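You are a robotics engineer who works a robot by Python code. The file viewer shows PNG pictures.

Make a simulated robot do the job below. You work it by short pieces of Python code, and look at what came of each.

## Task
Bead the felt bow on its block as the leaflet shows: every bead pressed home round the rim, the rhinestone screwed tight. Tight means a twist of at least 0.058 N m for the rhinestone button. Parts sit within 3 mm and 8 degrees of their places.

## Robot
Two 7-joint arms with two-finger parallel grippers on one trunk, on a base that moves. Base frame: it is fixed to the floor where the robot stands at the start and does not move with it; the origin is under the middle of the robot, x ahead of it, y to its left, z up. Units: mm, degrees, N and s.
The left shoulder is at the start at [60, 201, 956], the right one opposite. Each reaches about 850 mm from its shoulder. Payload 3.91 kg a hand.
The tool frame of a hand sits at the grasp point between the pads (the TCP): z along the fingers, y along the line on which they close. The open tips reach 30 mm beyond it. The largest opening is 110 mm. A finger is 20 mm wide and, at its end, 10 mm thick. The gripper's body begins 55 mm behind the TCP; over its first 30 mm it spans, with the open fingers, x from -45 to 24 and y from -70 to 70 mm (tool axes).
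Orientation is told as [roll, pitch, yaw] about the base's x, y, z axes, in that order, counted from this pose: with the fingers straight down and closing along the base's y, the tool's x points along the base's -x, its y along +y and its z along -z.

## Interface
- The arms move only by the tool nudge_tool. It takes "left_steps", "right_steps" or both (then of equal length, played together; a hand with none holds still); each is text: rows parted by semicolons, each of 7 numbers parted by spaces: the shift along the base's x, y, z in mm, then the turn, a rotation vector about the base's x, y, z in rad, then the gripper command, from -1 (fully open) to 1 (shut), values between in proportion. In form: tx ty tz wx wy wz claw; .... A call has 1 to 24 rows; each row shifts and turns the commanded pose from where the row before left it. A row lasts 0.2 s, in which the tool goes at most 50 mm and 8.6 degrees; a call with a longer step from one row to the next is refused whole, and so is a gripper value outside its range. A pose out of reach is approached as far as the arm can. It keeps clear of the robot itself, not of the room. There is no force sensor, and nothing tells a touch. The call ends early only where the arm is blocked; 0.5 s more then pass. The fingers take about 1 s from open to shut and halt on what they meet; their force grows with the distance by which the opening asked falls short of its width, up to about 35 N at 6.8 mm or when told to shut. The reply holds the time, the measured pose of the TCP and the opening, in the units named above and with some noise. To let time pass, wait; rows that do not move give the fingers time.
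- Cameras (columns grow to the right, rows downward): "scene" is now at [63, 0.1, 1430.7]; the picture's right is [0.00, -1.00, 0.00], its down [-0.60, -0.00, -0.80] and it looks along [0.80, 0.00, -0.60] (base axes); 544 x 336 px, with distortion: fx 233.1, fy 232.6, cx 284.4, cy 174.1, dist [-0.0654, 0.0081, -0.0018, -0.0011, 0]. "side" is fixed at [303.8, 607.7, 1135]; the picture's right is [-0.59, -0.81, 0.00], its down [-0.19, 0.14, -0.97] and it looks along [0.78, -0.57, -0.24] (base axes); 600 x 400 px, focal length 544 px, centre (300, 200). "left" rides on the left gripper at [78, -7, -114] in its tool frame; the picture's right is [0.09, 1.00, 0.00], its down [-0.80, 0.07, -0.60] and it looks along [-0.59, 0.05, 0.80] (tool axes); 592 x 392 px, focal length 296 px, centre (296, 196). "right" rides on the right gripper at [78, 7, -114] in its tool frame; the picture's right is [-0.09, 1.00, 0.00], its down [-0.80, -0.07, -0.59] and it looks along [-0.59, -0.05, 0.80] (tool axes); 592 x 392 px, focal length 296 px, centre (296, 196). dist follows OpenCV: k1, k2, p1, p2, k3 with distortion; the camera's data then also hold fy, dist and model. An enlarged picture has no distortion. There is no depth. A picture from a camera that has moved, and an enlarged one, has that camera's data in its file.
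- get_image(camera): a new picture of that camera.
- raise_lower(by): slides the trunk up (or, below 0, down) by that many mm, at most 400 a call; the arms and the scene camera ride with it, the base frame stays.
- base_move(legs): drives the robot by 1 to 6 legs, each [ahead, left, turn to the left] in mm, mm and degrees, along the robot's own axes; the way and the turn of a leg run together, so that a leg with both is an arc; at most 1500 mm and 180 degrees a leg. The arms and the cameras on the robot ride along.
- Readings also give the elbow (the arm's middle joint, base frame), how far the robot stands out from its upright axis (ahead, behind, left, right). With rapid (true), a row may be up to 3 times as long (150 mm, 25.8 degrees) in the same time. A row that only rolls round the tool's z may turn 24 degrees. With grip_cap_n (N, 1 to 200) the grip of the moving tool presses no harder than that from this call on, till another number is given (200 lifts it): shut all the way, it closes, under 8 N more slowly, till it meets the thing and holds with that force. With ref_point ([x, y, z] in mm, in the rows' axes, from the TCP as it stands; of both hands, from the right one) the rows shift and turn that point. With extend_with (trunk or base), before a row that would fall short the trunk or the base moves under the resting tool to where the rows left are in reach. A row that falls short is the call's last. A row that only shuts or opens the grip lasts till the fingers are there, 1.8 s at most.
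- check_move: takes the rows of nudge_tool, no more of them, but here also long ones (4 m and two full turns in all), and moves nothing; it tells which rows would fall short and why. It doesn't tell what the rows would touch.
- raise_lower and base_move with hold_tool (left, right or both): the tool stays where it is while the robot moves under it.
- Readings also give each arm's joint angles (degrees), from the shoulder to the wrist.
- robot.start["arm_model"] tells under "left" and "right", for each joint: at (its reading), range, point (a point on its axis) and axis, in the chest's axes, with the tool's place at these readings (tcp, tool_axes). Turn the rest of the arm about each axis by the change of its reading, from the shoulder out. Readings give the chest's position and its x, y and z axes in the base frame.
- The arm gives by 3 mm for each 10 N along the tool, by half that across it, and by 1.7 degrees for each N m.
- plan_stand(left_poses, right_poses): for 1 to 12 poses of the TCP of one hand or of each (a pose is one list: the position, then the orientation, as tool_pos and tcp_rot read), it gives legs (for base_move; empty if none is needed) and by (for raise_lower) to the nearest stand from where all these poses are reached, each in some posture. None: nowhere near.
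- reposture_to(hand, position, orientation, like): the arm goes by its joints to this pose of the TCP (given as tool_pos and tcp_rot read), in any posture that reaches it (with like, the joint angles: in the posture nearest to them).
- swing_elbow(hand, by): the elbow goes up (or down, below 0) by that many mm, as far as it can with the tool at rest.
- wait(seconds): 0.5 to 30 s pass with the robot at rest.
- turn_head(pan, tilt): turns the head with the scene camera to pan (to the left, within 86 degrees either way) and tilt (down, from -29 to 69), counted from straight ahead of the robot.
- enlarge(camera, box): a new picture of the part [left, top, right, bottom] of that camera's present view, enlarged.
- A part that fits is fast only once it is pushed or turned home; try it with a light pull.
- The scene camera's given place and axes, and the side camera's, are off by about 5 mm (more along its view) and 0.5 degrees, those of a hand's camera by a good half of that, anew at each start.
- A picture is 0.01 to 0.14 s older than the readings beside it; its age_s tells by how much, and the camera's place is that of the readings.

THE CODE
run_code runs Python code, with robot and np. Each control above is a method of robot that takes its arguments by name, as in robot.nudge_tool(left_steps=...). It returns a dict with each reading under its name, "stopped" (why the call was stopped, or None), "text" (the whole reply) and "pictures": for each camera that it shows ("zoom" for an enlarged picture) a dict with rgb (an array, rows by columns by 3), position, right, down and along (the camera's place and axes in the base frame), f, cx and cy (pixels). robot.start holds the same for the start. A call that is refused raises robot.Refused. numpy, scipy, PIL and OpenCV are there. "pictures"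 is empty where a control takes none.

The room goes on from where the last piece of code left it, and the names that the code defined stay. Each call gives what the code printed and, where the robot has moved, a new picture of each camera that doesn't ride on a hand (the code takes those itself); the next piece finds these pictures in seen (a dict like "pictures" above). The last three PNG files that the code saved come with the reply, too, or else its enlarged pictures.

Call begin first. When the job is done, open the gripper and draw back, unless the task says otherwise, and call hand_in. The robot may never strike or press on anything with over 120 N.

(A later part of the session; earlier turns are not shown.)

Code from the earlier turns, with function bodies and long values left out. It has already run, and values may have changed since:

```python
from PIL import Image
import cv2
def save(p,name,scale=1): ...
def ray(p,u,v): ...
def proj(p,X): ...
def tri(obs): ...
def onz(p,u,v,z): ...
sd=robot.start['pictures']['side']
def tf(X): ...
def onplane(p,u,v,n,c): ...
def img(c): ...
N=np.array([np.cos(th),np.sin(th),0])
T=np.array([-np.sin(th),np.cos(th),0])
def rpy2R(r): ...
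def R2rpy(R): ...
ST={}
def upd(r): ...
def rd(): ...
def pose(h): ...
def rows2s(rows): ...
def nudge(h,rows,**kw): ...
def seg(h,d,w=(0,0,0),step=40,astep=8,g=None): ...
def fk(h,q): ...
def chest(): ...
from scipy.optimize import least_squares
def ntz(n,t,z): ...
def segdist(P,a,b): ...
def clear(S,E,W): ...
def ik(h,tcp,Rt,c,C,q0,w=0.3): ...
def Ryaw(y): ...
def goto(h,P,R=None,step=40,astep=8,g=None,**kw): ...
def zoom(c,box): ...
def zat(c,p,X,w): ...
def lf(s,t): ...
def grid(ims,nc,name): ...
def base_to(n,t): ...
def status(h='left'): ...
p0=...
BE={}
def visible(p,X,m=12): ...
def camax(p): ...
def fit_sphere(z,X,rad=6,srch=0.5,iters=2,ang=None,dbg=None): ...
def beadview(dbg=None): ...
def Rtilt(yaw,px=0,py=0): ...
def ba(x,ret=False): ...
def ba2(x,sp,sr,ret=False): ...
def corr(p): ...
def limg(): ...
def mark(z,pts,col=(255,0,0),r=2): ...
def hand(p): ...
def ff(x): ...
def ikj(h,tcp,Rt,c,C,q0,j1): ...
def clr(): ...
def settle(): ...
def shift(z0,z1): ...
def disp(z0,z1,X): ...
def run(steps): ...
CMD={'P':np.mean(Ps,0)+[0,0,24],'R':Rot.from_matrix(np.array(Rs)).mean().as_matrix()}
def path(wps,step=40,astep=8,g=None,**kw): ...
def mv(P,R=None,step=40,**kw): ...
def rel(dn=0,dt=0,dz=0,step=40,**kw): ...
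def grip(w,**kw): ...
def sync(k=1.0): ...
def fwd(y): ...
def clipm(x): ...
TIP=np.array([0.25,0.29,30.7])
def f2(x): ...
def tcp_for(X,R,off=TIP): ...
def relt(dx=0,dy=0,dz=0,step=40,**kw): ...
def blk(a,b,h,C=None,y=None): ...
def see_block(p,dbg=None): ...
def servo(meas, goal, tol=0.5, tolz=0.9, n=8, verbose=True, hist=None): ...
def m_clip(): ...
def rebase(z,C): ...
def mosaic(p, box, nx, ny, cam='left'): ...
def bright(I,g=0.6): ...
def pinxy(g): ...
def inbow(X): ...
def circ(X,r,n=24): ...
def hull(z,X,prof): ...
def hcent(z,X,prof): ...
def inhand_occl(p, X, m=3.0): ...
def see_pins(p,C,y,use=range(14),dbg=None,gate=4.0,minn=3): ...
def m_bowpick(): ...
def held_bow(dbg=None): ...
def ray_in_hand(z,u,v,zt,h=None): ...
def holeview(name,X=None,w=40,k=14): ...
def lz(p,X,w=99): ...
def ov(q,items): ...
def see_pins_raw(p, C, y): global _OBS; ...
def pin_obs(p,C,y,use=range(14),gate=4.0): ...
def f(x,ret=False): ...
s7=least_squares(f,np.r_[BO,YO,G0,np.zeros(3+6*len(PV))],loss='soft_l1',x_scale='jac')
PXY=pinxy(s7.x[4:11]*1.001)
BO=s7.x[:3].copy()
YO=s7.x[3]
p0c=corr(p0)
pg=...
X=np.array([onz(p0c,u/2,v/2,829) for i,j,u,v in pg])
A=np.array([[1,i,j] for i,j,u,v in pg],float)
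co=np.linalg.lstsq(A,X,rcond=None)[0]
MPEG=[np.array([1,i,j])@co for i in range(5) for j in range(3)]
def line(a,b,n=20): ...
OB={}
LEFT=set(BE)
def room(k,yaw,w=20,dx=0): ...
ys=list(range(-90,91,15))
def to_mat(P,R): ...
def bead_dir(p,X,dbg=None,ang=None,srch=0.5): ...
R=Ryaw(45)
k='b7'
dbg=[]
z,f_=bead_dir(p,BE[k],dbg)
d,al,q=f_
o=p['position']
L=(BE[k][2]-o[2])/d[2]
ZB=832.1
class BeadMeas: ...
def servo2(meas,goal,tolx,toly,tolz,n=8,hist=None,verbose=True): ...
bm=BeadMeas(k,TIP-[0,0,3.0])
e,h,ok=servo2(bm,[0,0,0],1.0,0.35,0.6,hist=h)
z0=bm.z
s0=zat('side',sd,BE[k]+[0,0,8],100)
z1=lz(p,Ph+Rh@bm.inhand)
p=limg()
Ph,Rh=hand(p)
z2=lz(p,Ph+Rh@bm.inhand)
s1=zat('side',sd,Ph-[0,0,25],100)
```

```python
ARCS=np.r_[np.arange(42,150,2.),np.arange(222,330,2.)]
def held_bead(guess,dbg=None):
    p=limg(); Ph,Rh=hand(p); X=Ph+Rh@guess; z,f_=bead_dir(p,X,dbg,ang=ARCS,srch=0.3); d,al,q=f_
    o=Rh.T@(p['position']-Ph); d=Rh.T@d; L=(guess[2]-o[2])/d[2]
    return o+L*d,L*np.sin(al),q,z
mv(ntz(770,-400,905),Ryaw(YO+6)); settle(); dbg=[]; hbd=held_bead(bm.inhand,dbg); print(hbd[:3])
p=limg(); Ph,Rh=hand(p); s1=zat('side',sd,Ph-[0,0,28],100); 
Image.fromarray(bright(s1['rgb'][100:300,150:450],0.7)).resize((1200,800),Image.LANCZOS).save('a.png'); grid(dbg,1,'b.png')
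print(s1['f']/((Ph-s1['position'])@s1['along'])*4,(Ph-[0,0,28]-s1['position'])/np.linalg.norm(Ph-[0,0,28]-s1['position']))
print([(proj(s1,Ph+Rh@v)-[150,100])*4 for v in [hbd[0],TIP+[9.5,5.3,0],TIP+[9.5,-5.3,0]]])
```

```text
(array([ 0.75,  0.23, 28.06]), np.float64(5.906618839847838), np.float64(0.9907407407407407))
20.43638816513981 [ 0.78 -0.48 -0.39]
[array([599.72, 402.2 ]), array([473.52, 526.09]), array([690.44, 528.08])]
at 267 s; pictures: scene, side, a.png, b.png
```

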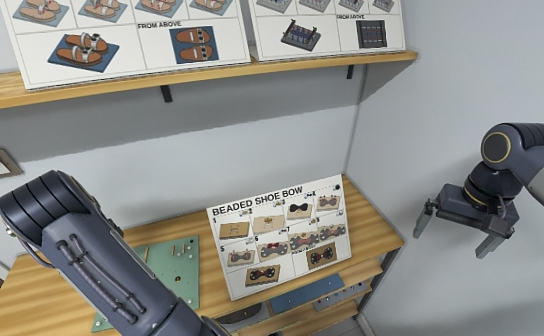

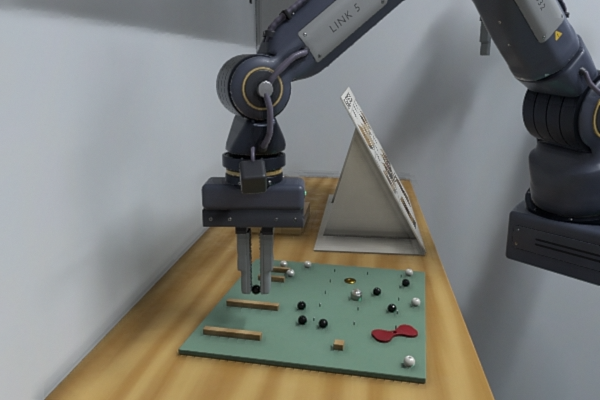

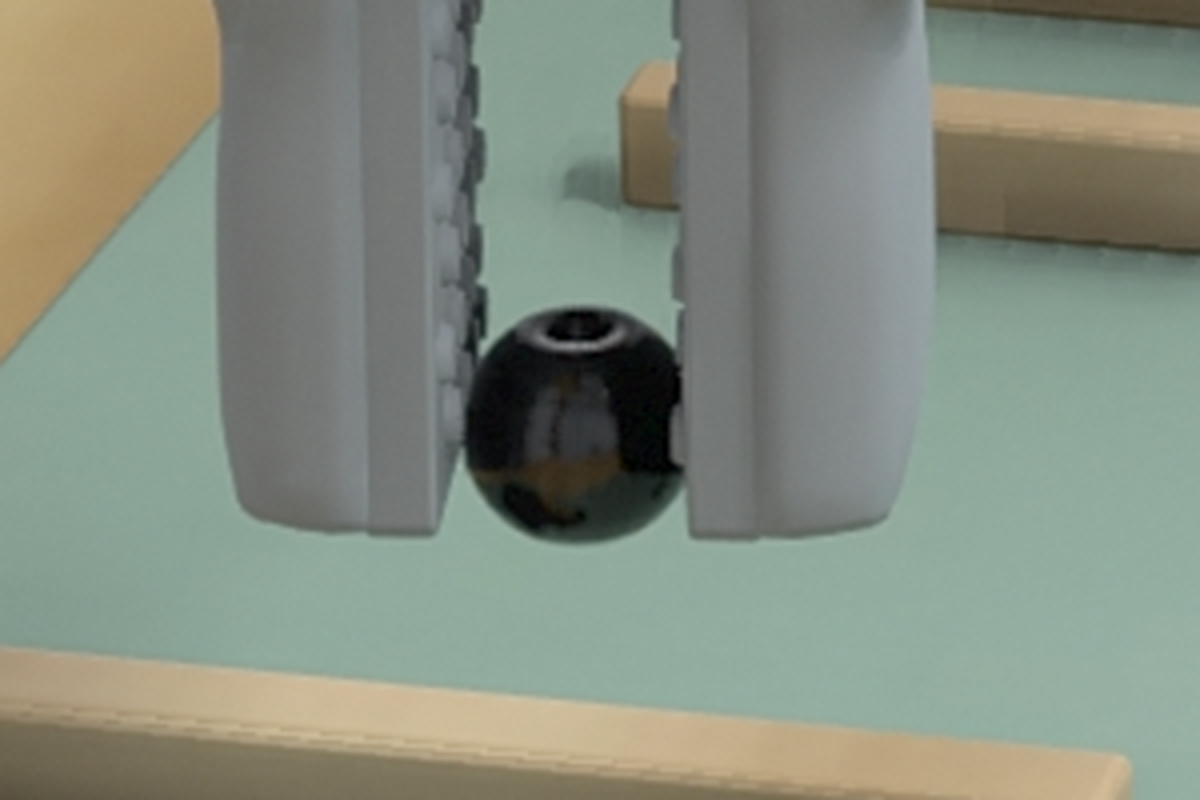

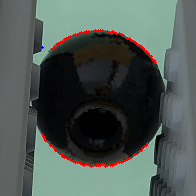

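```python
def common(z,ref):
    M=np.array([[1,0,ref['cx']-z['cx']],[0,1,ref['cy']-z['cy']]]); return cv2.warpAffine(z['rgb'],M,(592,392))
print([(z['f'],z['cx'],z['cy']) for z in (z0,z1,z2)])
ims=[bright(common(z,z0),0.7).copy() for z in (z0,z1,z2,hbd[3])]
for I in ims:
    for y in (127,262): cv2.line(I,(200,y),(400,y),(255,0,0),1)
    cv2.line(I,(302,100),(302,300),(255,0,0),1)
grid(ims,2,'a.png')
for z in (z0,z1,z2): print(z['position'],z['along'])
```

```text
[(1758.3, 322.7, 445.5), (1758.3, 316.8, 445.5), (1758.3, 316.8, 445.5)]
[682.03 229.79 970.15] [ 0.38  0.46 -0.8 ]
[681.55 228.71 972.28] [ 0.38  0.46 -0.8 ]
[ 682.24  229.11 1006.77] [ 0.38  0.46 -0.8 ]
at 267 s; pictures: a.png
```

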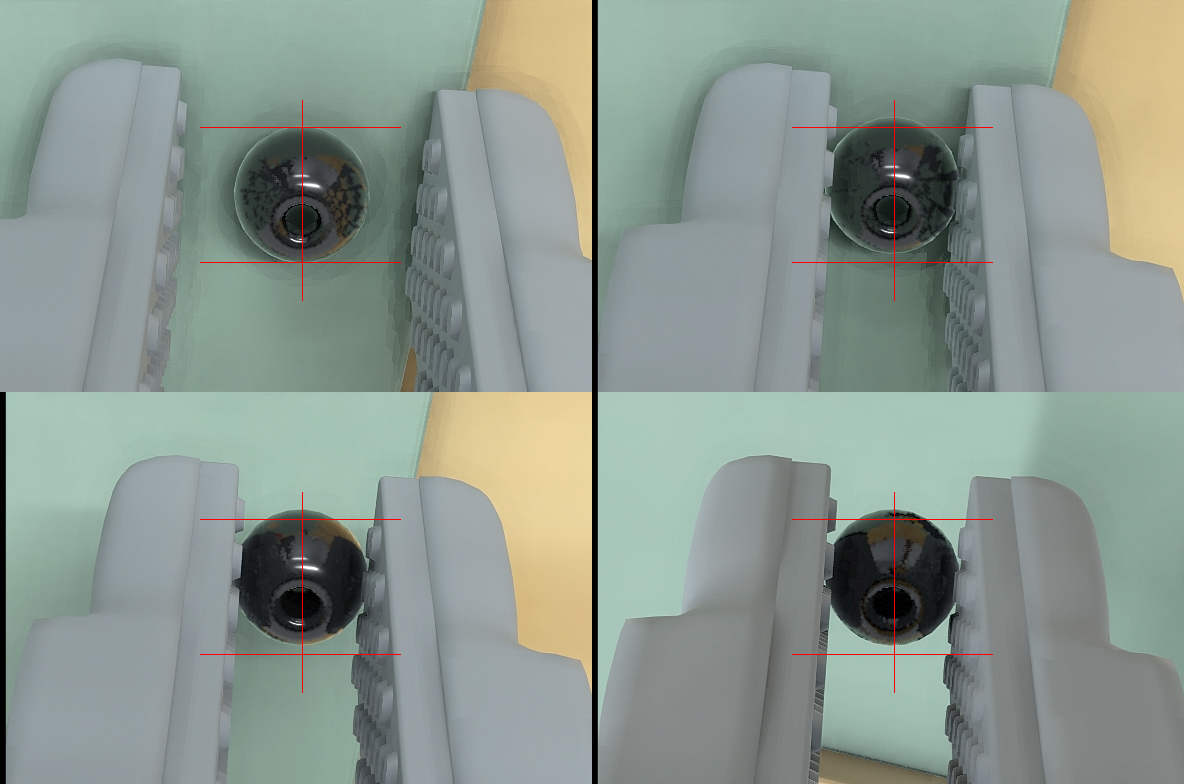

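```python
def held_bead2(guess,reff,dbg=None,n=2):
    out=[]
    for i in range(n):
        p=limg(); Ph,Rh=hand(p); X=Ph+Rh@guess; z,f_=bead_dir(p,X,dbg if i==0 else None,ang=ARCS,srch=0.3); d,al,q=f_
        out.append(np.r_[Rh.T@(p['position']+d*reff/np.sin(al)-Ph),q])
    return np.mean(out,0)
print(held_bead2(hbd[0],5.945))
HBD=ray_in_hand(hbd[3],*proj(hbd[3],hand(hbd[3])[0]+hand(hbd[3])[1]@hbd[0]),28.9); print(HBD)
PLACED={}
def pinX(k,h=0): return blk(*PXY[k],h,BO,YO)
def bow_fit(p,dbg=None,skip=()):
    free=[k for k in range(14) if k not in PLACED and k not in skip]
    ob=[(z,k,cen,3.8) for z,k,cen,ar in pin_obs(p,BO,YO,use=free,gate=5)]
    for k,(col,hc) in PLACED.items():
        X=pinX(k,hc)
        if col=='w' and not inhand_occl(p,X,5):
            z,f_=bead_dir(p,X,srch=0.6)
            if f_ and f_[2]>0.6 and abs(np.sin(f_[1])*np.linalg.norm(X-p['position'])-5.97)<0.2: ob.append((z,k,proj(z,z['position']+100*f_[0]),hc))
    if len(ob)<2: raise RuntimeError('too few marks %d'%len(ob))
    dz=0.7*(hand(p)[0][2]-pose('left')[0][2])
    def fr(x): return np.r_[np.concatenate([proj(z,blk(*PXY[k],h,x[:3],x[3]))-cen for z,k,cen,h in ob]),(x[2]-BO[2]-dz)*0.4,(x[3]-YO)*0.5]
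    s=least_squares(fr,np.r_[BO,YO],loss='soft_l1')
    return s.x[:3],s.x[3],[o[1] for o in ob],float(np.std(s.fun[:-2]))
class PinMeas:
    def __init__(s,k,hold): s.k=k; s.hold=np.array(hold,float); s.log=[]
    def __call__(s):
        p=limg(); Ph,Rh=hand(p); s.p=p
        Xb=Ph+Rh@s.hold; skip=[]
        for j in range(14):   # pins hidden by the held bead
            for h_ in (0,8):
                d=pinX(j,h_)-p['position']; d/=np.linalg.norm(d)
                if np.linalg.norm(np.cross(Xb-p['position'],d))<9: skip.append(j)
        C,y,used,rms=bow_fit(p,skip=skip); s.C,s.y=C,y; s.log.append((used,round(rms,2)))
        return Xb-blk(*PXY[s.k],0,C,y)
def to_block(P,R):
    wp=[]
    if tf(CMD['P'])[1]>-680: wp+=[(np.r_[CMD['P'][:2],max(915,CMD['P'][2])],),(ntz(790,-600,935),),(ntz(815,-700,935),Ryaw(-20))]
    else: wp+=[(np.r_[CMD['P'][:2],max(915,CMD['P'][2])],)]
    path(wp+[(np.r_[P[:2],max(P[2],925)],R)]); sync(); mv(P,step=12); settle(); return sync(0.6)
R=Ryaw(YO); kp=6
p=to_block(tcp_for(pinX(kp,26),R,HBD),R); status(); pm=PinMeas(kp,HBD)
e,h,ok=servo2(pm,[0,0,19],1,1,1.2); e,h,ok=servo2(pm,[0,0,15],0.4,0.4,0.8,hist=h); print(pm.log)
def look(name,X,w=99,g=0.6):
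    p=limg(); z=lz(p,X,w); s1=zat('side',sd,X,100); I=cv2.resize(s1['rgb'][102:298,152:448],(592,392),interpolation=cv2.INTER_CUBIC)
    if name: grid([bright(z['rgb'],g),bright(I,g)],2,name)
    return [bright(z['rgb'],g),bright(I,g)]
_=look('a.png',pinX(kp,10))
```

```text
[ 0.3   0.28 28.9   1.  ]
[ 0.3   0.27 28.9 ]
left ntz [ 836.93 -852.43  909.1 ] rpy [0.0, -0.3, -43.5] w 10.6 q [24.2, 44.3, 5.6, 70.8, -26.1, 60.1, -53.0] elb [ 620.6  -684.11 1269.66] {'leaf': 68, 'shelf': 93, 'wall': 70}
  servo [[-0.44, 1.2, 9.06], [-1.12, 0.03, 0.82], [-0.1, 0.57, -0.14]] 
  servo [[-0.11, 0.57, 3.84], [-0.02, 0.58, -0.19], [-0.55, -0.62, -0.1], [-0.55, 0.17, 0.38], [0.83, -0.33, 0.44], [-1.4, 0.0, 0.4], [-0.39, 0.43, 0.52], [-0.35, 0.54, -0.64]] NOT CONVERGED
[([0, 1, 2, 3, 4, 5, 6], 0.21), ([0, 1, 2, 3, 4, 5, 7], 0.1), ([0, 1, 2, 3, 4, 5, 13], 0.22), ([0, 1, 2, 3, 4, 5, 13], 0.22), ([0, 1, 2, 3, 4, 5], 0.13), ([0, 1, 2, 3, 4, 5], 0.11), ([0, 1, 2, 3, 4, 5], 0.12), ([0, 1, 2, 3, 4, 5], 0.15), ([0, 1, 2, 3, 4, 5], 0.13), ([0, 1, 2, 3, 4, 5], 0.12), ([0, 1, 2, 3, 4, 5], 0.09)]
at 280 s; pictures: scene, side, a.png
```

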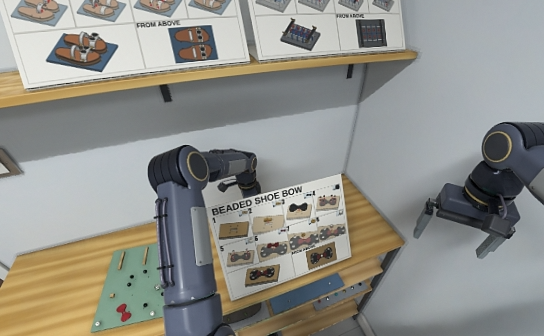

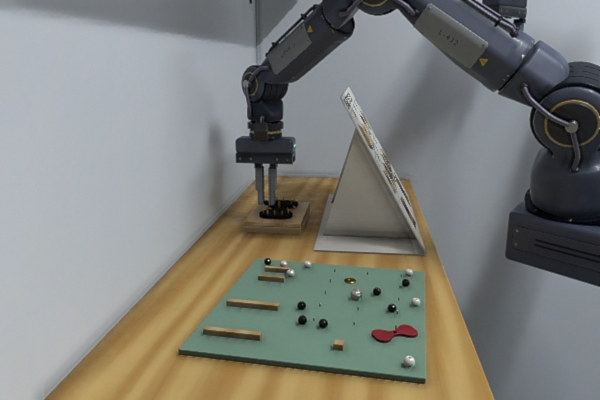

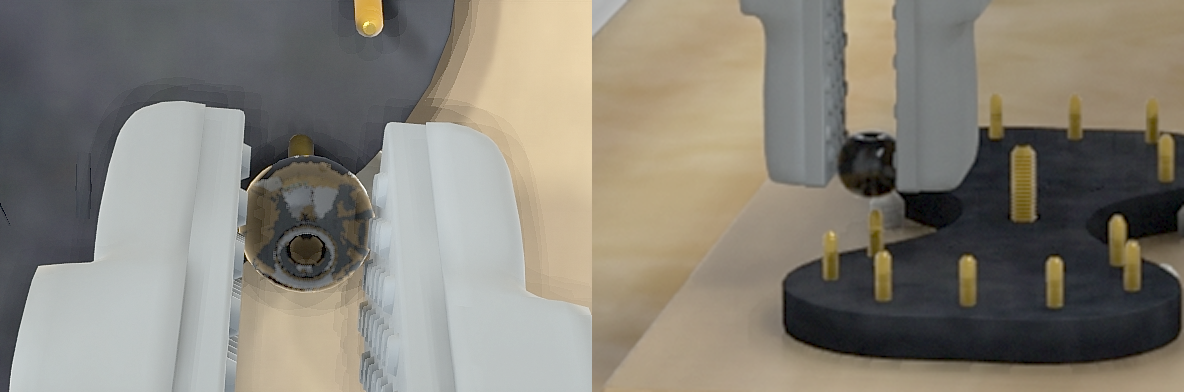

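```python
def aim(h,goal,step=2):
    w=0.85**np.arange(len(h))[::-1]; b=(np.array(h)*w[:,None]).sum(0)/w.sum(); mv(np.array(goal,float)-b,step=step); settle()
def inh(e): dl=CMD['R'].T@e; return np.round([dl[0],dl[1],e[2]],2)
aim(h,[0,0,10.5]); e=pm(); print(inh(e)); ims=look(None,pinX(kp,10))
aim(h,[0,0,8]); e=pm(); print(inh(e)); ims+=look(None,pinX(kp,10)); grid(ims,2,'a.png'); print(held_bead(HBD)[:3])
```

```text
[ 0.04 -0.15 11.42]
[-0.06  0.09  8.5 ]
(array([ 0.44,  0.26, 28.9 ]), np.float64(5.909443908664777), np.float64(0.8333333333333334))
at 283 s; pictures: scene, side, a.png
```

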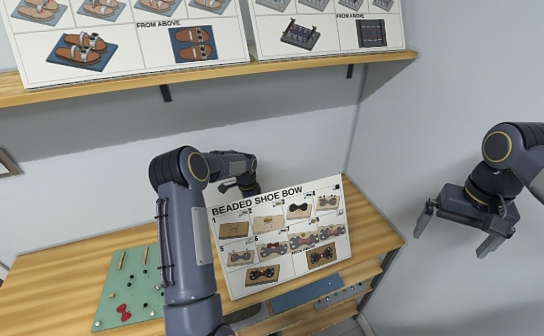

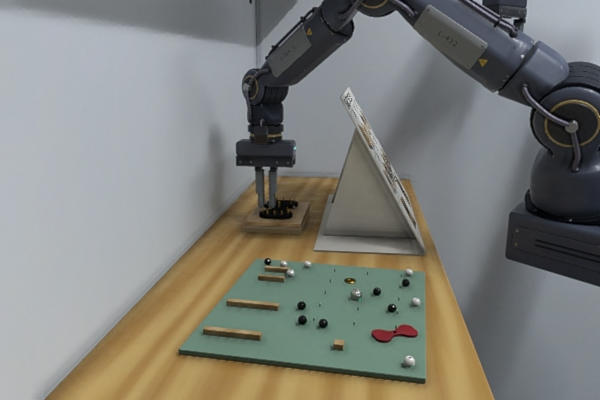

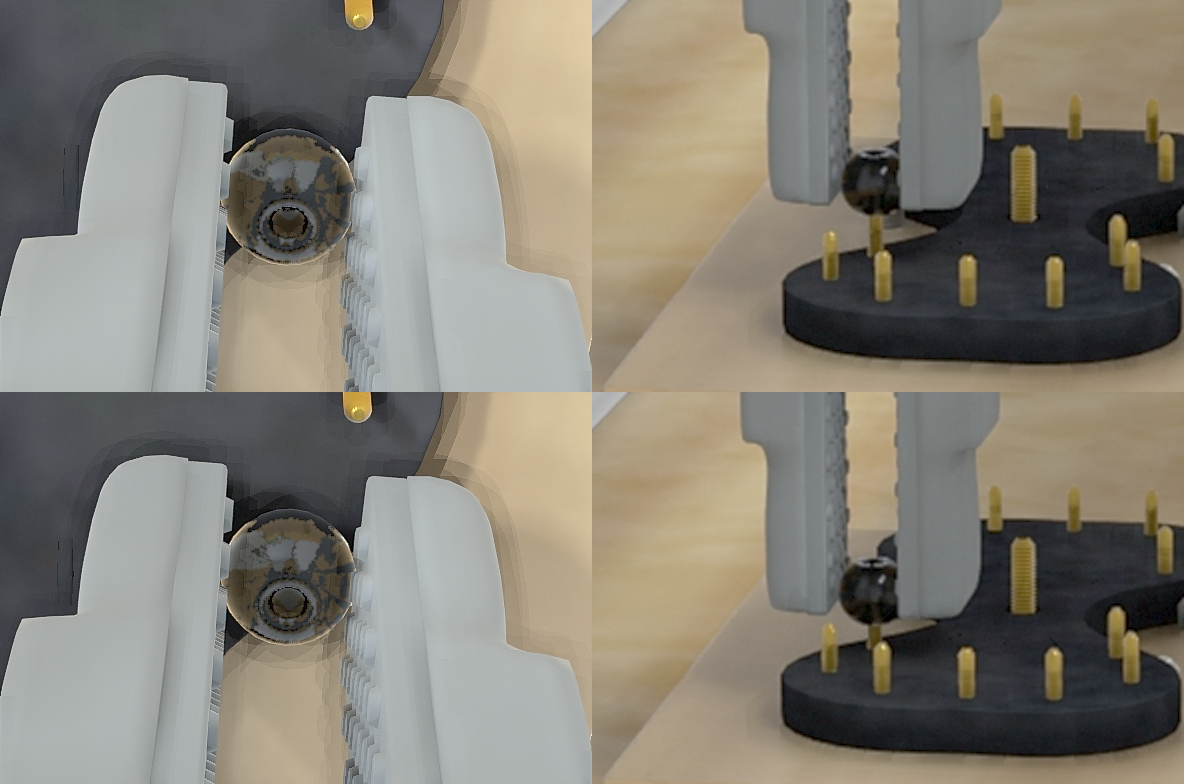

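```python
grip(15); settle(); ims=look(None,pinX(kp,10)); rel(dz=14,step=5); settle(); ims+=look(None,pinX(kp,10)); grid(ims,2,'a.png')
def bead_on_pin(k,col,h0=6.5,dbg=None,ang=None):
    # height of a bead's centre over the felt, taking it to be on the pin's axis
    p=limg(); C,y,used,rms=bow_fit(p,skip=[k]); X=blk(*PXY[k],h0,C,y); z,f_=bead_dir(p,X,dbg,srch=0.3,ang=ang); d,al,q=f_; o=p['position']; B=blk(*PXY[k],0,C,y)
    t=((B-o)[:2]@d[:2])/(d[:2]@d[:2]); Q=o+t*d
    return round(Q[2]-B[2],2),round(float(np.linalg.norm((Q-B)[:2])),2),round(t*np.sin(al),2),round(q,2)
dbg=[]; print(bead_on_pin(kp,'b',dbg=dbg)); grid(dbg,1,'b.png')
```

```text
(np.float64(4.44), 0.15, np.float64(5.98), np.float64(0.63))
at 286 s; pictures: scene, side, a.png, b.png
```

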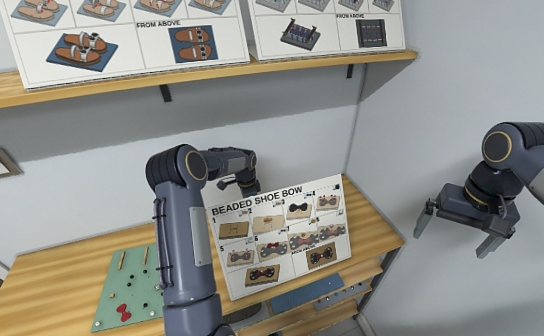

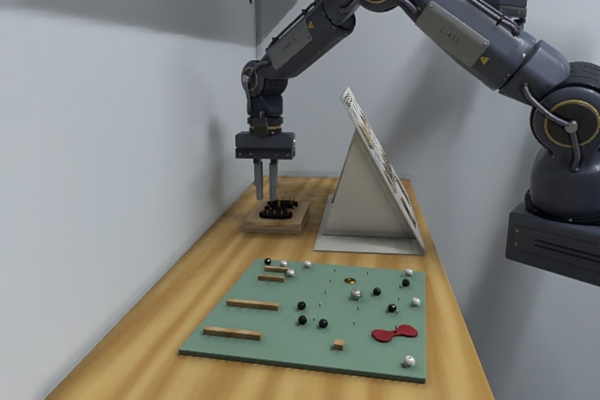

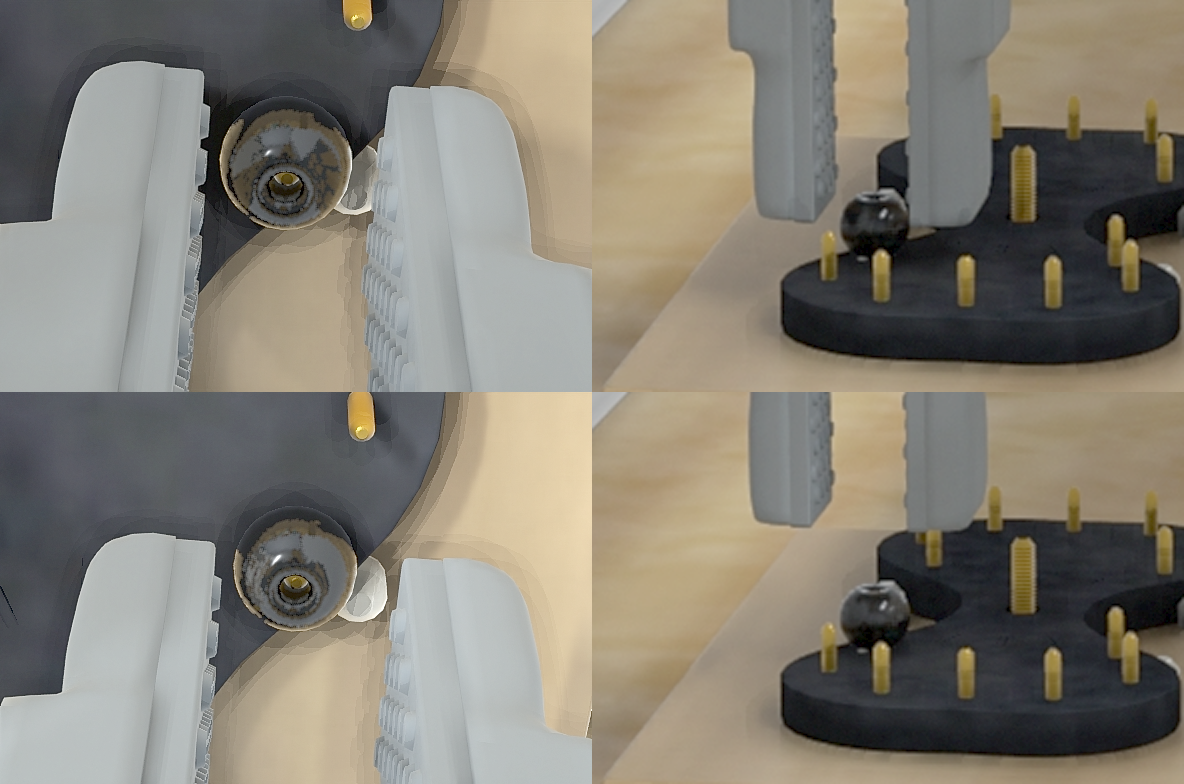

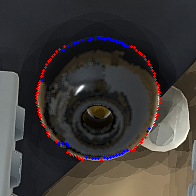

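```python
class TipMeas:
    def __init__(s,k,off=(0,0,0)): s.k=k; s.log=[]; s.off=np.array(off,float)
    def __call__(s):
        p=limg(); Ph,Rh=hand(p); C,y,used,rms=bow_fit(p,skip=[s.k]); s.log.append((used,round(rms,2))); s.C,s.y=C,y
        return Ph+Rh@(TIP+s.off)-blk(*PXY[s.k],0,C,y)
grip(0,grip_cap_n=15); tm=TipMeas(kp); e,h,ok=servo2(tm,[0,0,14],1,1,1)
ims=[]
for hz in (11,9,6.5):
    aim(h,[0,0,hz]); print(hz,inh(tm())); 
ims+=look(None,pinX(kp,10))
aim(h,[0,0,20],step=4); grip(18); settle(); ims+=look(None,pinX(kp,10)); grid(ims,2,'a.png'); print(bead_on_pin(kp,'b',5.5),tm.log[-1])
```

```text
servo [[0.7, 0.66, 7.81], [-0.59, -1.9, -1.57], [0.02, -0.54, -1.59], [0.08, 0.28, -0.11]] 
11 [-0.68  0.27 11.85]
9 [-0.54  0.36  9.95]
6.5 [-0.75  0.42  9.31]
(np.float64(4.46), 0.03, np.float64(5.94), np.float64(0.65)) ([0, 1, 2, 3, 4, 5], 0.14)
at 296 s; pictures: scene, side, a.png
```

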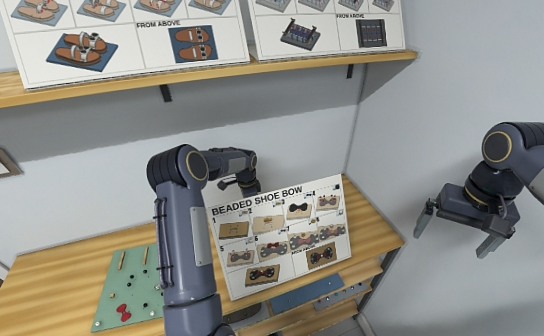

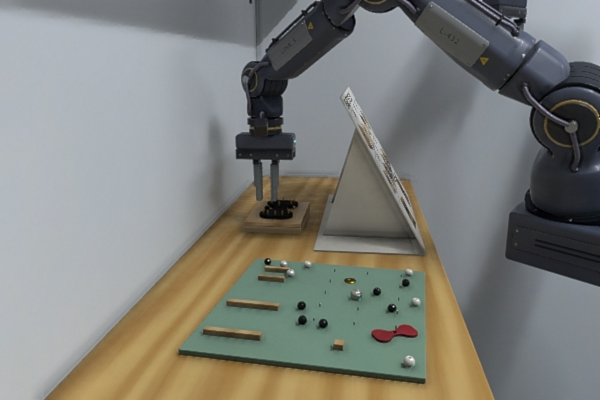

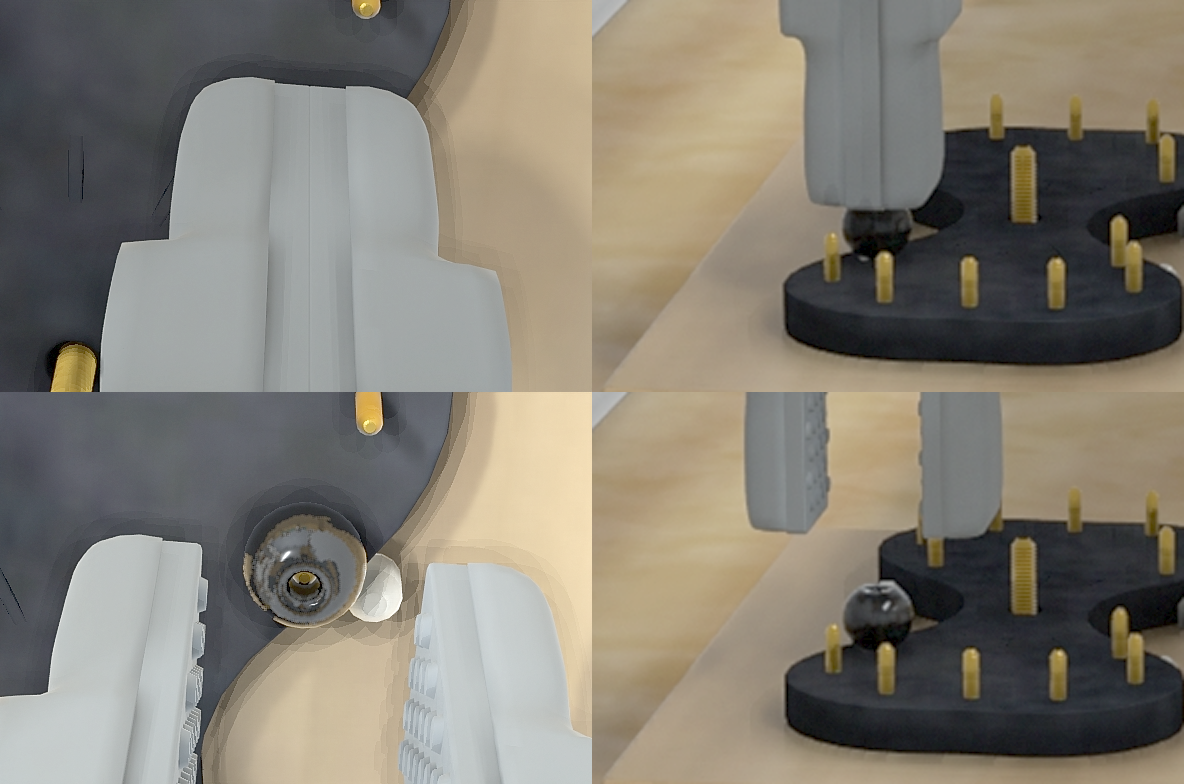

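```python
tm=TipMeas(kp); e,h,ok=servo2(tm,[0,0,12],0.8,0.6,1); e,h,ok=servo2(tm,[0,0,2.2],1,0.4,0.6,hist=h)
grip(0,grip_cap_n=6); print(ST['left_width']); ims=look(None,pinX(kp,10)); print(inh(tm()))
rel(dz=2.8,step=1.5); settle(); ims+=look(None,pinX(kp,10)); print(inh(tm()),tm.log[-1]); grid(ims,2,'a.png')
```

```text
servo [[-0.93, 0.34, 8.26], [0.4, -0.17, 0.31]] 
  servo [[0.4, -0.17, 10.13], [0.63, 1.32, 0.52], [0.09, 0.1, -0.43]] 
10.4
[0.31 0.01 1.9 ]
[ 0.29 -0.02  1.85] ([1, 2, 3, 4, 5], 0.27)
at 302 s; pictures: scene, side, a.png
```

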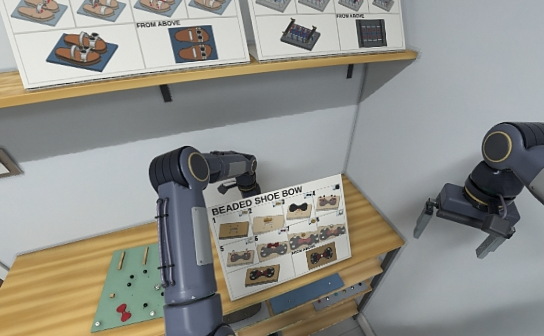

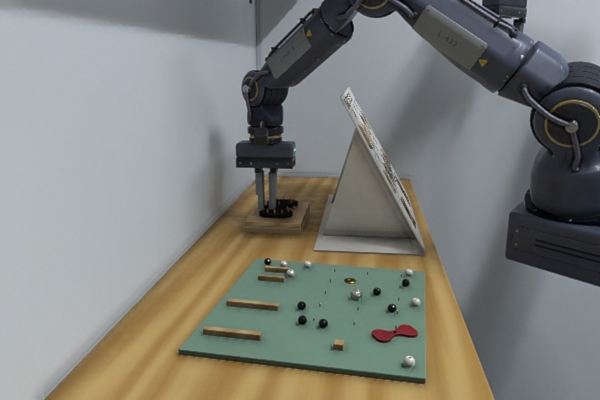

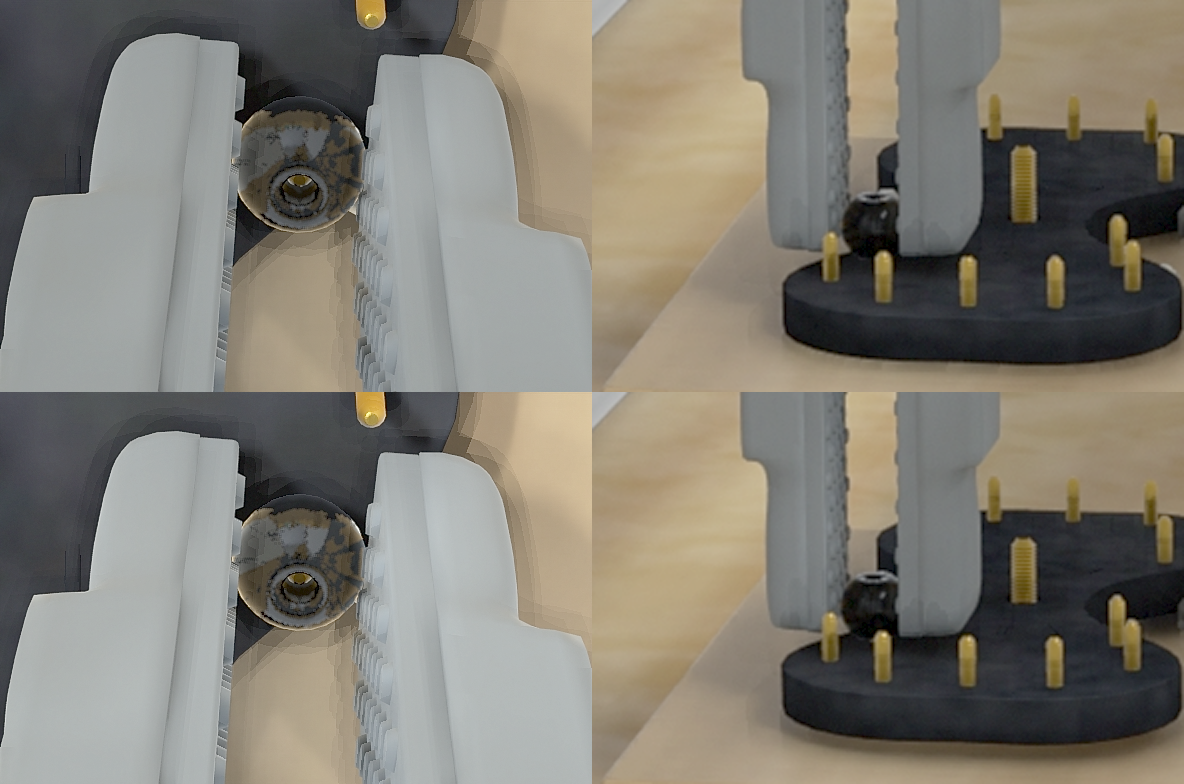

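```python
rel(dz=-3.3,step=1.5); settle(); grip(16); rel(dz=20,step=6); settle(); PLACED[6]=('b',5.0); LEFT.discard('b7')
p=limg(); C,y,used,rms=bow_fit(p); print(tf(C),y,used,rms)
def ortho(p,M,zs,c,half,ppm=8):
    # top view in table axes: N up the picture, T to the left
    g=np.arange(-half*ppm,half*ppm)+0.5; U,V=np.meshgrid(g,g); P=c[0]-V/ppm,c[1]-U/ppm
    X=P[0][...,None]*N+P[1][...,None]*T+np.array([0,0,zs]); uv=proj(M,X).astype('float32')-0.5
    return cv2.remap(M['rgb'],uv[...,0],uv[...,1],cv2.INTER_LINEAR)
grip(100); R=Ryaw(-10)
p=to_mat(ntz(765,-590,935)+45*fwd(-10),R); status(); M1=mosaic(p,[170,0,430,189],3,3); M1p=p
I=ortho(p,M1,832,(765,-590),50,10); Image.fromarray(I).save('a.png')
```

```text
[ 815.22 -880.92  853.1 ] -43.273044445204 [0, 1, 2, 3, 4, 5, 13] 0.18120861548246764
left ntz [ 787.75 -627.71  935.9 ] rpy [0.1, -0.2, -10.1] w 99.9 q [42.5, 22.4, -3.2, 93.5, -16.4, 50.5, -47.9] elb [ 547.45 -586.5  1339.35] {'leaf': 85, 'shelf': 93, 'wall': 119}
at 311 s; pictures: scene, side, a.png
```

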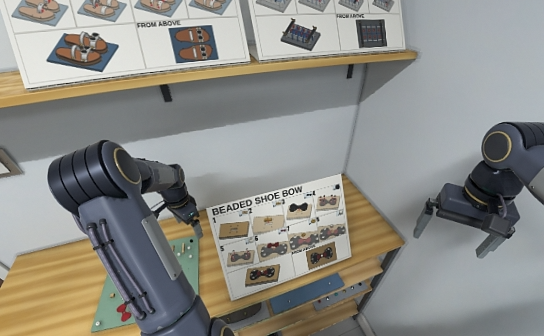

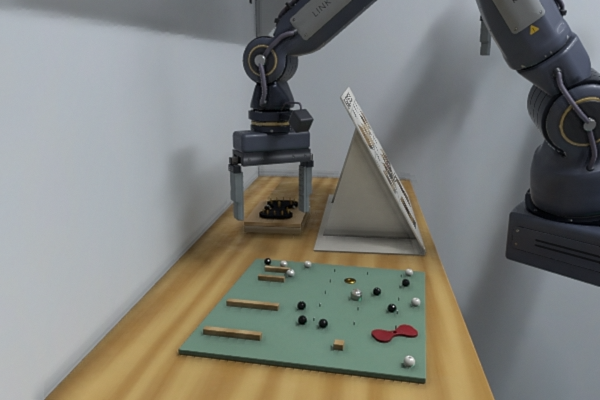

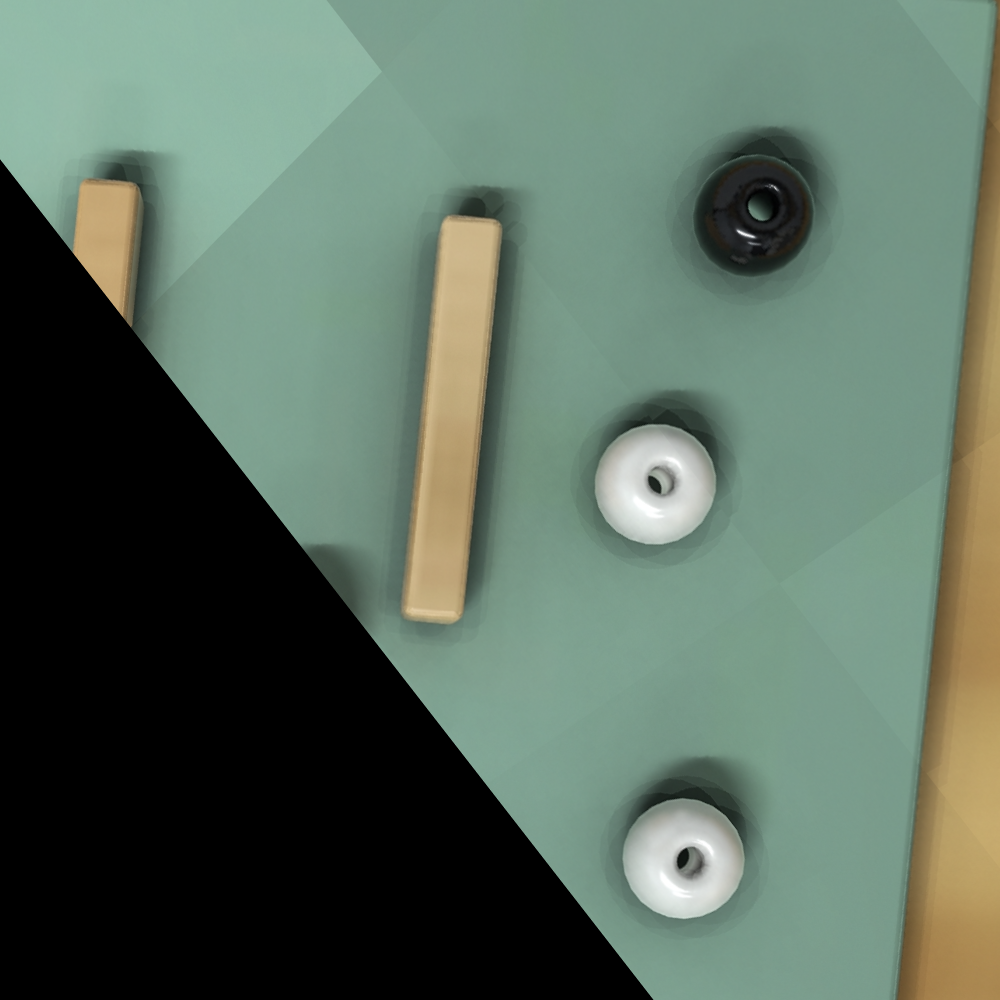

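```python
R=Ryaw(47.2)
p=to_mat(ntz(612,-525,960),R); status(); M2=mosaic(p,[100,0,484,189],4,3); I=ortho(p,M2,831,(605,-525),85,6.5)[270:840]; Image.fromarray(I).save('a.png')
print([(k,tf(onz(p,*proj(p,BE[k]),831))) for k in ()])
p=to_mat(ntz(725,-470,950),R); M3=mosaic(p,[100,0,484,189],4,3); I=ortho(p,M3,831,(700,-470),85,6.5)[270:840]; Image.fromarray(I).save('b.png')
```

```text
left ntz [ 613.03 -522.78  960.8 ] rpy [0.3, -0.3, 47.1] w 99.9 q [48.8, -3.7, -18.1, 123.7, -13.5, 41.7, -12.6] elb [ 407.66 -568.61 1396.68] {'leaf': 155, 'shelf': 179, 'wall': 294}
[]
at 318 s; pictures: scene, side, a.png, b.png
```

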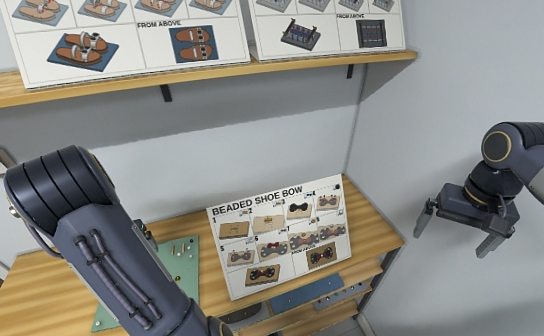

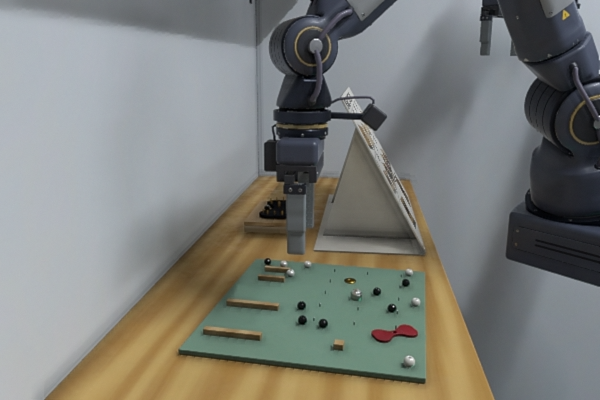

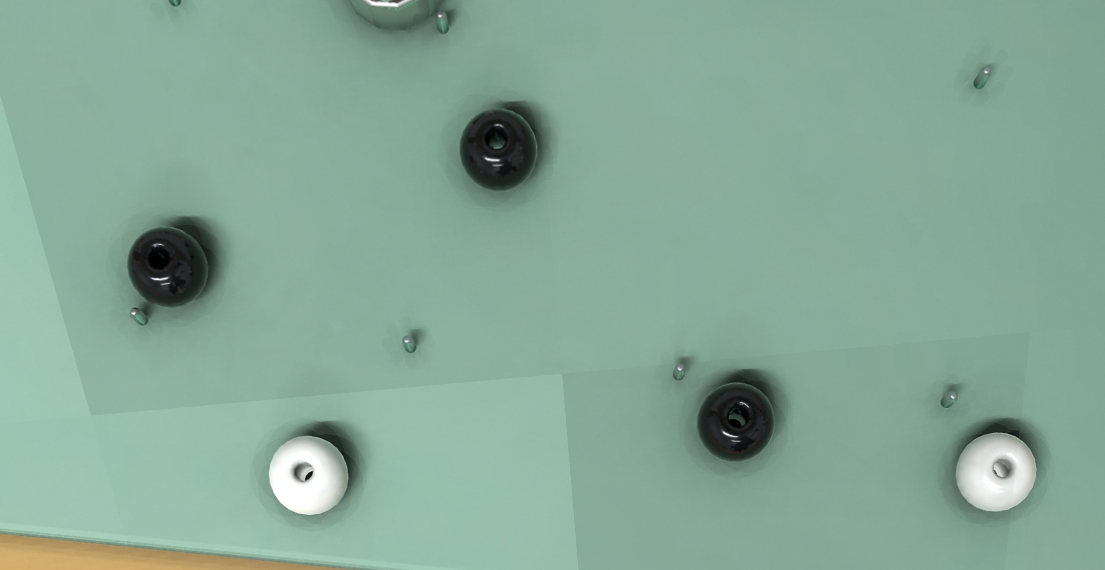

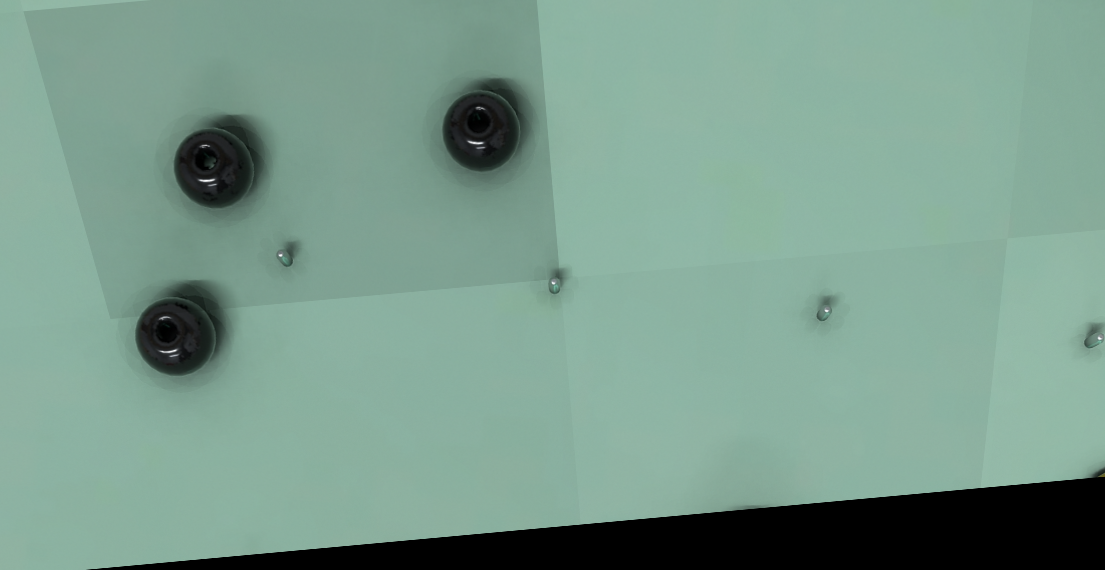

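```python
near=[('b1',-6.9,5.1),('b0',9.2,8.3),('w0',12.5,6.6),('w1',21.2,-15.5),('b2',20.8,8.8),('b4',-13.2,-10.3),('b5',-22.8,-11.2)]
for k,a,b in near:
    X=BE[k]+ntz(a,b,-3); i=int(np.argmin([np.linalg.norm((m-X)[:2]) for m in MPEG])); MPEG[i]=X
OB['rail1']=(line(ntz(792,-587.2,834),ntz(756,-583.6,834)),3.2); OB['rail2']=(line(ntz(795.5,-551,834),ntz(759.6,-547.4,834)),3.2)
def room(k,yaw,w=17,hx=0):
    # hx: where the bead is held along the tool's x (tool x = -fwd)
    f=fwd(yaw); l=np.array([-f[1],f[0],0]); best=99
    for pts,r in list(OB.values())+[([BE[j]],6) for j in LEFT if j!=k]:
        d=np.array(pts)-BE[k]; x=np.abs(-d@f+hx); y=np.abs(d@l)
        best=min(best,(np.hypot(np.maximum(x-10,0),np.maximum(np.maximum(y-(w/2+11),5.2-y),0))-r).min())
    return best
ys=list(range(-90,91,10)); print('  ',ys)
for k in sorted(LEFT): print(k,[int(round(min(room(k,y),20))) for y in ys])
def pick(k,yaw,hx=0.,depth=2.8,w=17):
    R=Ryaw(yaw); hold=TIP+[hx,0,-depth]; grip(w+3)
    to_mat(tcp_for(BE[k]+[0,0,16],R,hold),R); grip(w)
    bm=BeadMeas(k,hold)
    e,h,ok=servo2(bm,[0,0,9.5],1.0,0.9,1.5)
    if np.linalg.norm((bm.X-BE[k])[:2])>4: raise RuntimeError('bead has moved')
    e,h,ok=servo2(bm,[0,0,0],0.7,0.35,0.6,hist=h,n=12)
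    if not ok and (abs(inh(e)[1])>0.8 or abs(e[2])>1.1): raise RuntimeError('pick not aligned')
    grip(0,grip_cap_n=15); wd=ST['left_width']
    if not 9.5<wd<12: raise RuntimeError('grip width %.1f'%wd)
    rel(dz=8,step=4); rel(dz=35,step=18); settle(); LEFT.discard(k)
    dbg=[]; hb=held_bead2(bm.inhand,5.945 if k[0]=='b' else 5.97,dbg); print('width',wd,'before',bm.inhand,'held',hb,clr())
    p=limg(); Ph,Rh=hand(p); z=lz(p,Ph+Rh@hb[:3]); u,v=proj(z,Ph+Rh@hb[:3]).astype(int); I=bright(z['rgb'],0.6).copy()
    cv2.polylines(I,[(proj(z,circ(Ph+Rh@(hb[:3]-[0,0,5.2]),3.0))*16-8).astype('int32')],True,(255,0,0),1,cv2.LINE_AA,4)
    return hb[:3],cv2.resize(I[v-98:v+98,u-148:u+148],(592,392),interpolation=cv2.INTER_CUBIC)
def engage(kp,yaw,hold,hend=6.0):
    R=Ryaw(yaw); to_block(tcp_for(pinX(kp,26),R,hold),R); pm=PinMeas(kp,hold); print(clr(),ST['left_joint angles'])
    e,h,ok=servo2(pm,[0,0,18],0.9,0.9,1.2); e,h,ok=servo2(pm,[0,0,14.6],0.55,0.55,0.9,hist=h,n=10)
    if not ok and np.abs(inh(e)[:2]).max()>0.9: raise RuntimeError('not aligned over pin')
    if len(h)<4: aim(h,[0,0,15.4]); h.append(pm()-CMD['P'])
    b0=held_bead(hold)[0]; aim(h,[0,0,10.5]); e=pm(); b1=held_bead(hold)[0]; print('  at',inh(e),'bead shift',b1-b0,pm.log[-1]); ims=look(None,pinX(kp,10))
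    if np.abs(b1-b0).max()>0.45 or e[2]>12.2: return False,h,pm,ims
    if hend<10: aim(h,[0,0,hend]); e=pm(); b1=held_bead(hold)[0]; print('  at',inh(e),'bead shift',b1-b0)
    return True,h,pm,ims
def press(kp,col,off=(0,0,0),hz=5.0,h0=None):
    tm=TipMeas(kp,off); e=tm(); mv(CMD['P']+[0,0,17-e[2]],step=5); grip(0,grip_cap_n=15); e,h,ok=servo2(tm,[0,0,14],0.9,0.9,1.2)
    aim(h,[0,0,11.5]); h.append(tm()-CMD['P']); aim(h,[0,0,hz],step=1.5); e=tm(); print('  pressed: tips at',inh(e),'asked',hz,tm.log[-1])
    aim(h,[0,0,13],step=3); aim(h,[0,0,24],step=6); grip(22); settle(); print('  bead',bead_on_pin(kp,col,5.2)); PLACED[kp]=(col,5.2)
    return look(None,pinX(kp,8))
hold,I=pick('b5',55); Image.fromarray(I).save('a.png')
```

```text
[-90, -80, -70, -60, -50, -40, -30, -20, -10, 0, 10, 20, 30, 40, 50, 60, 70, 80, 90]
b0 [5, 3, 1, 0, -1, -1, -1, -1, -1, -1, -1, -1, -1, -1, -1, 0, 1, 3, 5]
b1 [-1, -1, -1, -1, -1, -1, -1, 0, 1, 3, 4, 3, 1, 0, -1, -1, -1, -1, -1]
b2 [9, 9, 6, 4, 0, 1, 2, 2, 2, 1, 0, 1, 3, 6, 9, 11, 11, 9, 9]
b3 [-1, -1, -1, 1, 1, 0, -1, 0, 3, 6, 8, 8, 6, 4, 1, -1, -1, 0, -1]
b4 [-1, -1, 0, 1, 1, -1, -1, -1, -1, -1, -1, -1, -1, 1, 3, 4, 5, 2, -1]
b5 [9, 6, 5, 6, 3, 3, 4, 5, 5, 4, 2, 4, 7, 10, 12, 14, 14, 12, 9]
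b6 [1, 2, 3, 3, 2, 1, 1, 4, 7, 9, 6, 4, 4, 5, 6, 6, 4, 2, 1]
w0 [3, 2, 1, -1, -1, -1, -1, -1, -1, -1, -1, -1, -1, 1, 2, 3, 5, 5, 3]
w1 [5, 6, 5, 4, 3, 6, 9, 12, 13, 13, 11, 11, 12, 12, 9, 6, 4, 4, 5]
w2 [20, 20, 20, 20, 20, 20, 20, 20, 20, 20, 20, 20, 20, 20, 20, 20, 20, 20, 20]
w3 [14, 11, 10, 10, 11, 12, 11, 10, 10, 11, 13, 11, 11, 12, 14, 17, 20, 17, 14]
w4 [-3, -1, 1, 3, 2, 1, 1, 0, -2, -3, -3, -3, -3, -2, -3, -3, -3, -3, -3]
w5 [-3, -3, -3, -3, 0, 1, 2, 2, 0, -1, -2, -3, -3, -3, -3, -3, -3, -3, -3]
  servo [[-0.49, -1.27, 7.33], [-1.4, -0.26, -1.03], [-0.44, -0.44, 0.0]] 
  servo [[-0.43, -0.44, 9.51], [-0.21, -0.84, 0.46], [-0.83, 0.16, -1.06], [-0.77, 0.12, -0.93], [0.96, -0.91, 1.24], [-1.11, -0.32, -0.42], [0.1, 0.23, 0.84], [0.12, -1.46, -0.02], [0.12, -0.19, 0.15]] 
width 10.9 before [ 0.13  0.49 28.05] held [ 0.38  0.27 27.32  0.98] {'leaf': 180, 'shelf': 125, 'wall': 181}
at 342 s; pictures: scene, side, a.png
```

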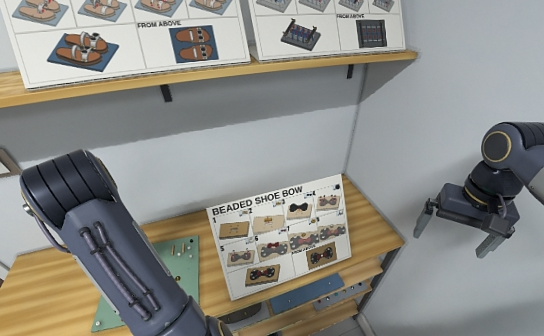

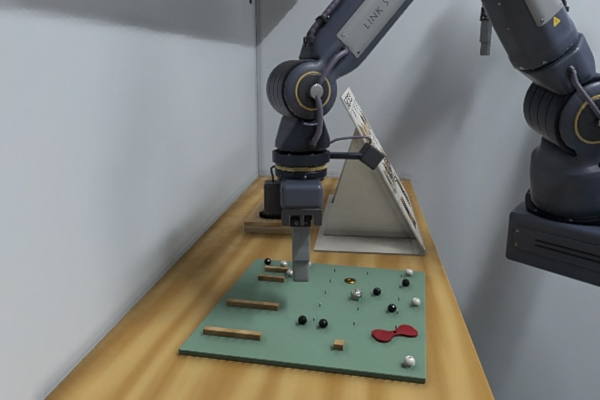

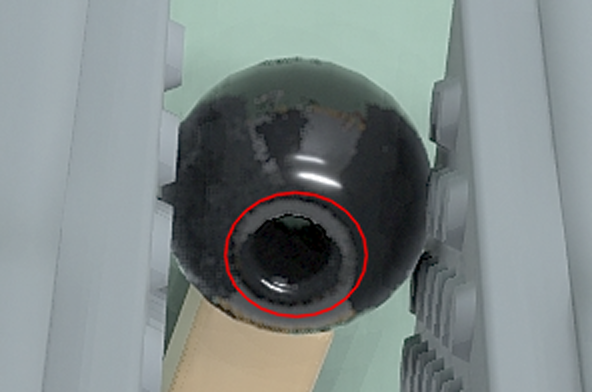

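```python
kp=13; ok,h,pm,ims=engage(kp,YO,hold,hend=6.5); print(ok); grid(ims+look(None,pinX(kp,10)),2,'a.png')
```

```text
{'leaf': 61, 'shelf': 101, 'wall': 73} [17.6, 49.7, 3.8, 63.9, -25.1, 62.9, -49.2]
  servo [[-0.98, -0.01, 9.52], [0.29, -1.23, -0.35], [0.56, -0.46, 0.44]] 
  servo [[0.55, -0.47, 3.82], [0.1, 0.01, -0.46]] 
  at [-1.   -0.27 10.23] bead shift [0. 0. 0.] ([0, 7, 8], 0.12)
  at [-0.36 -0.16  5.91] bead shift [ 0.   -0.02 -0.  ]
True
at 354 s; pictures: scene, side, a.png
```

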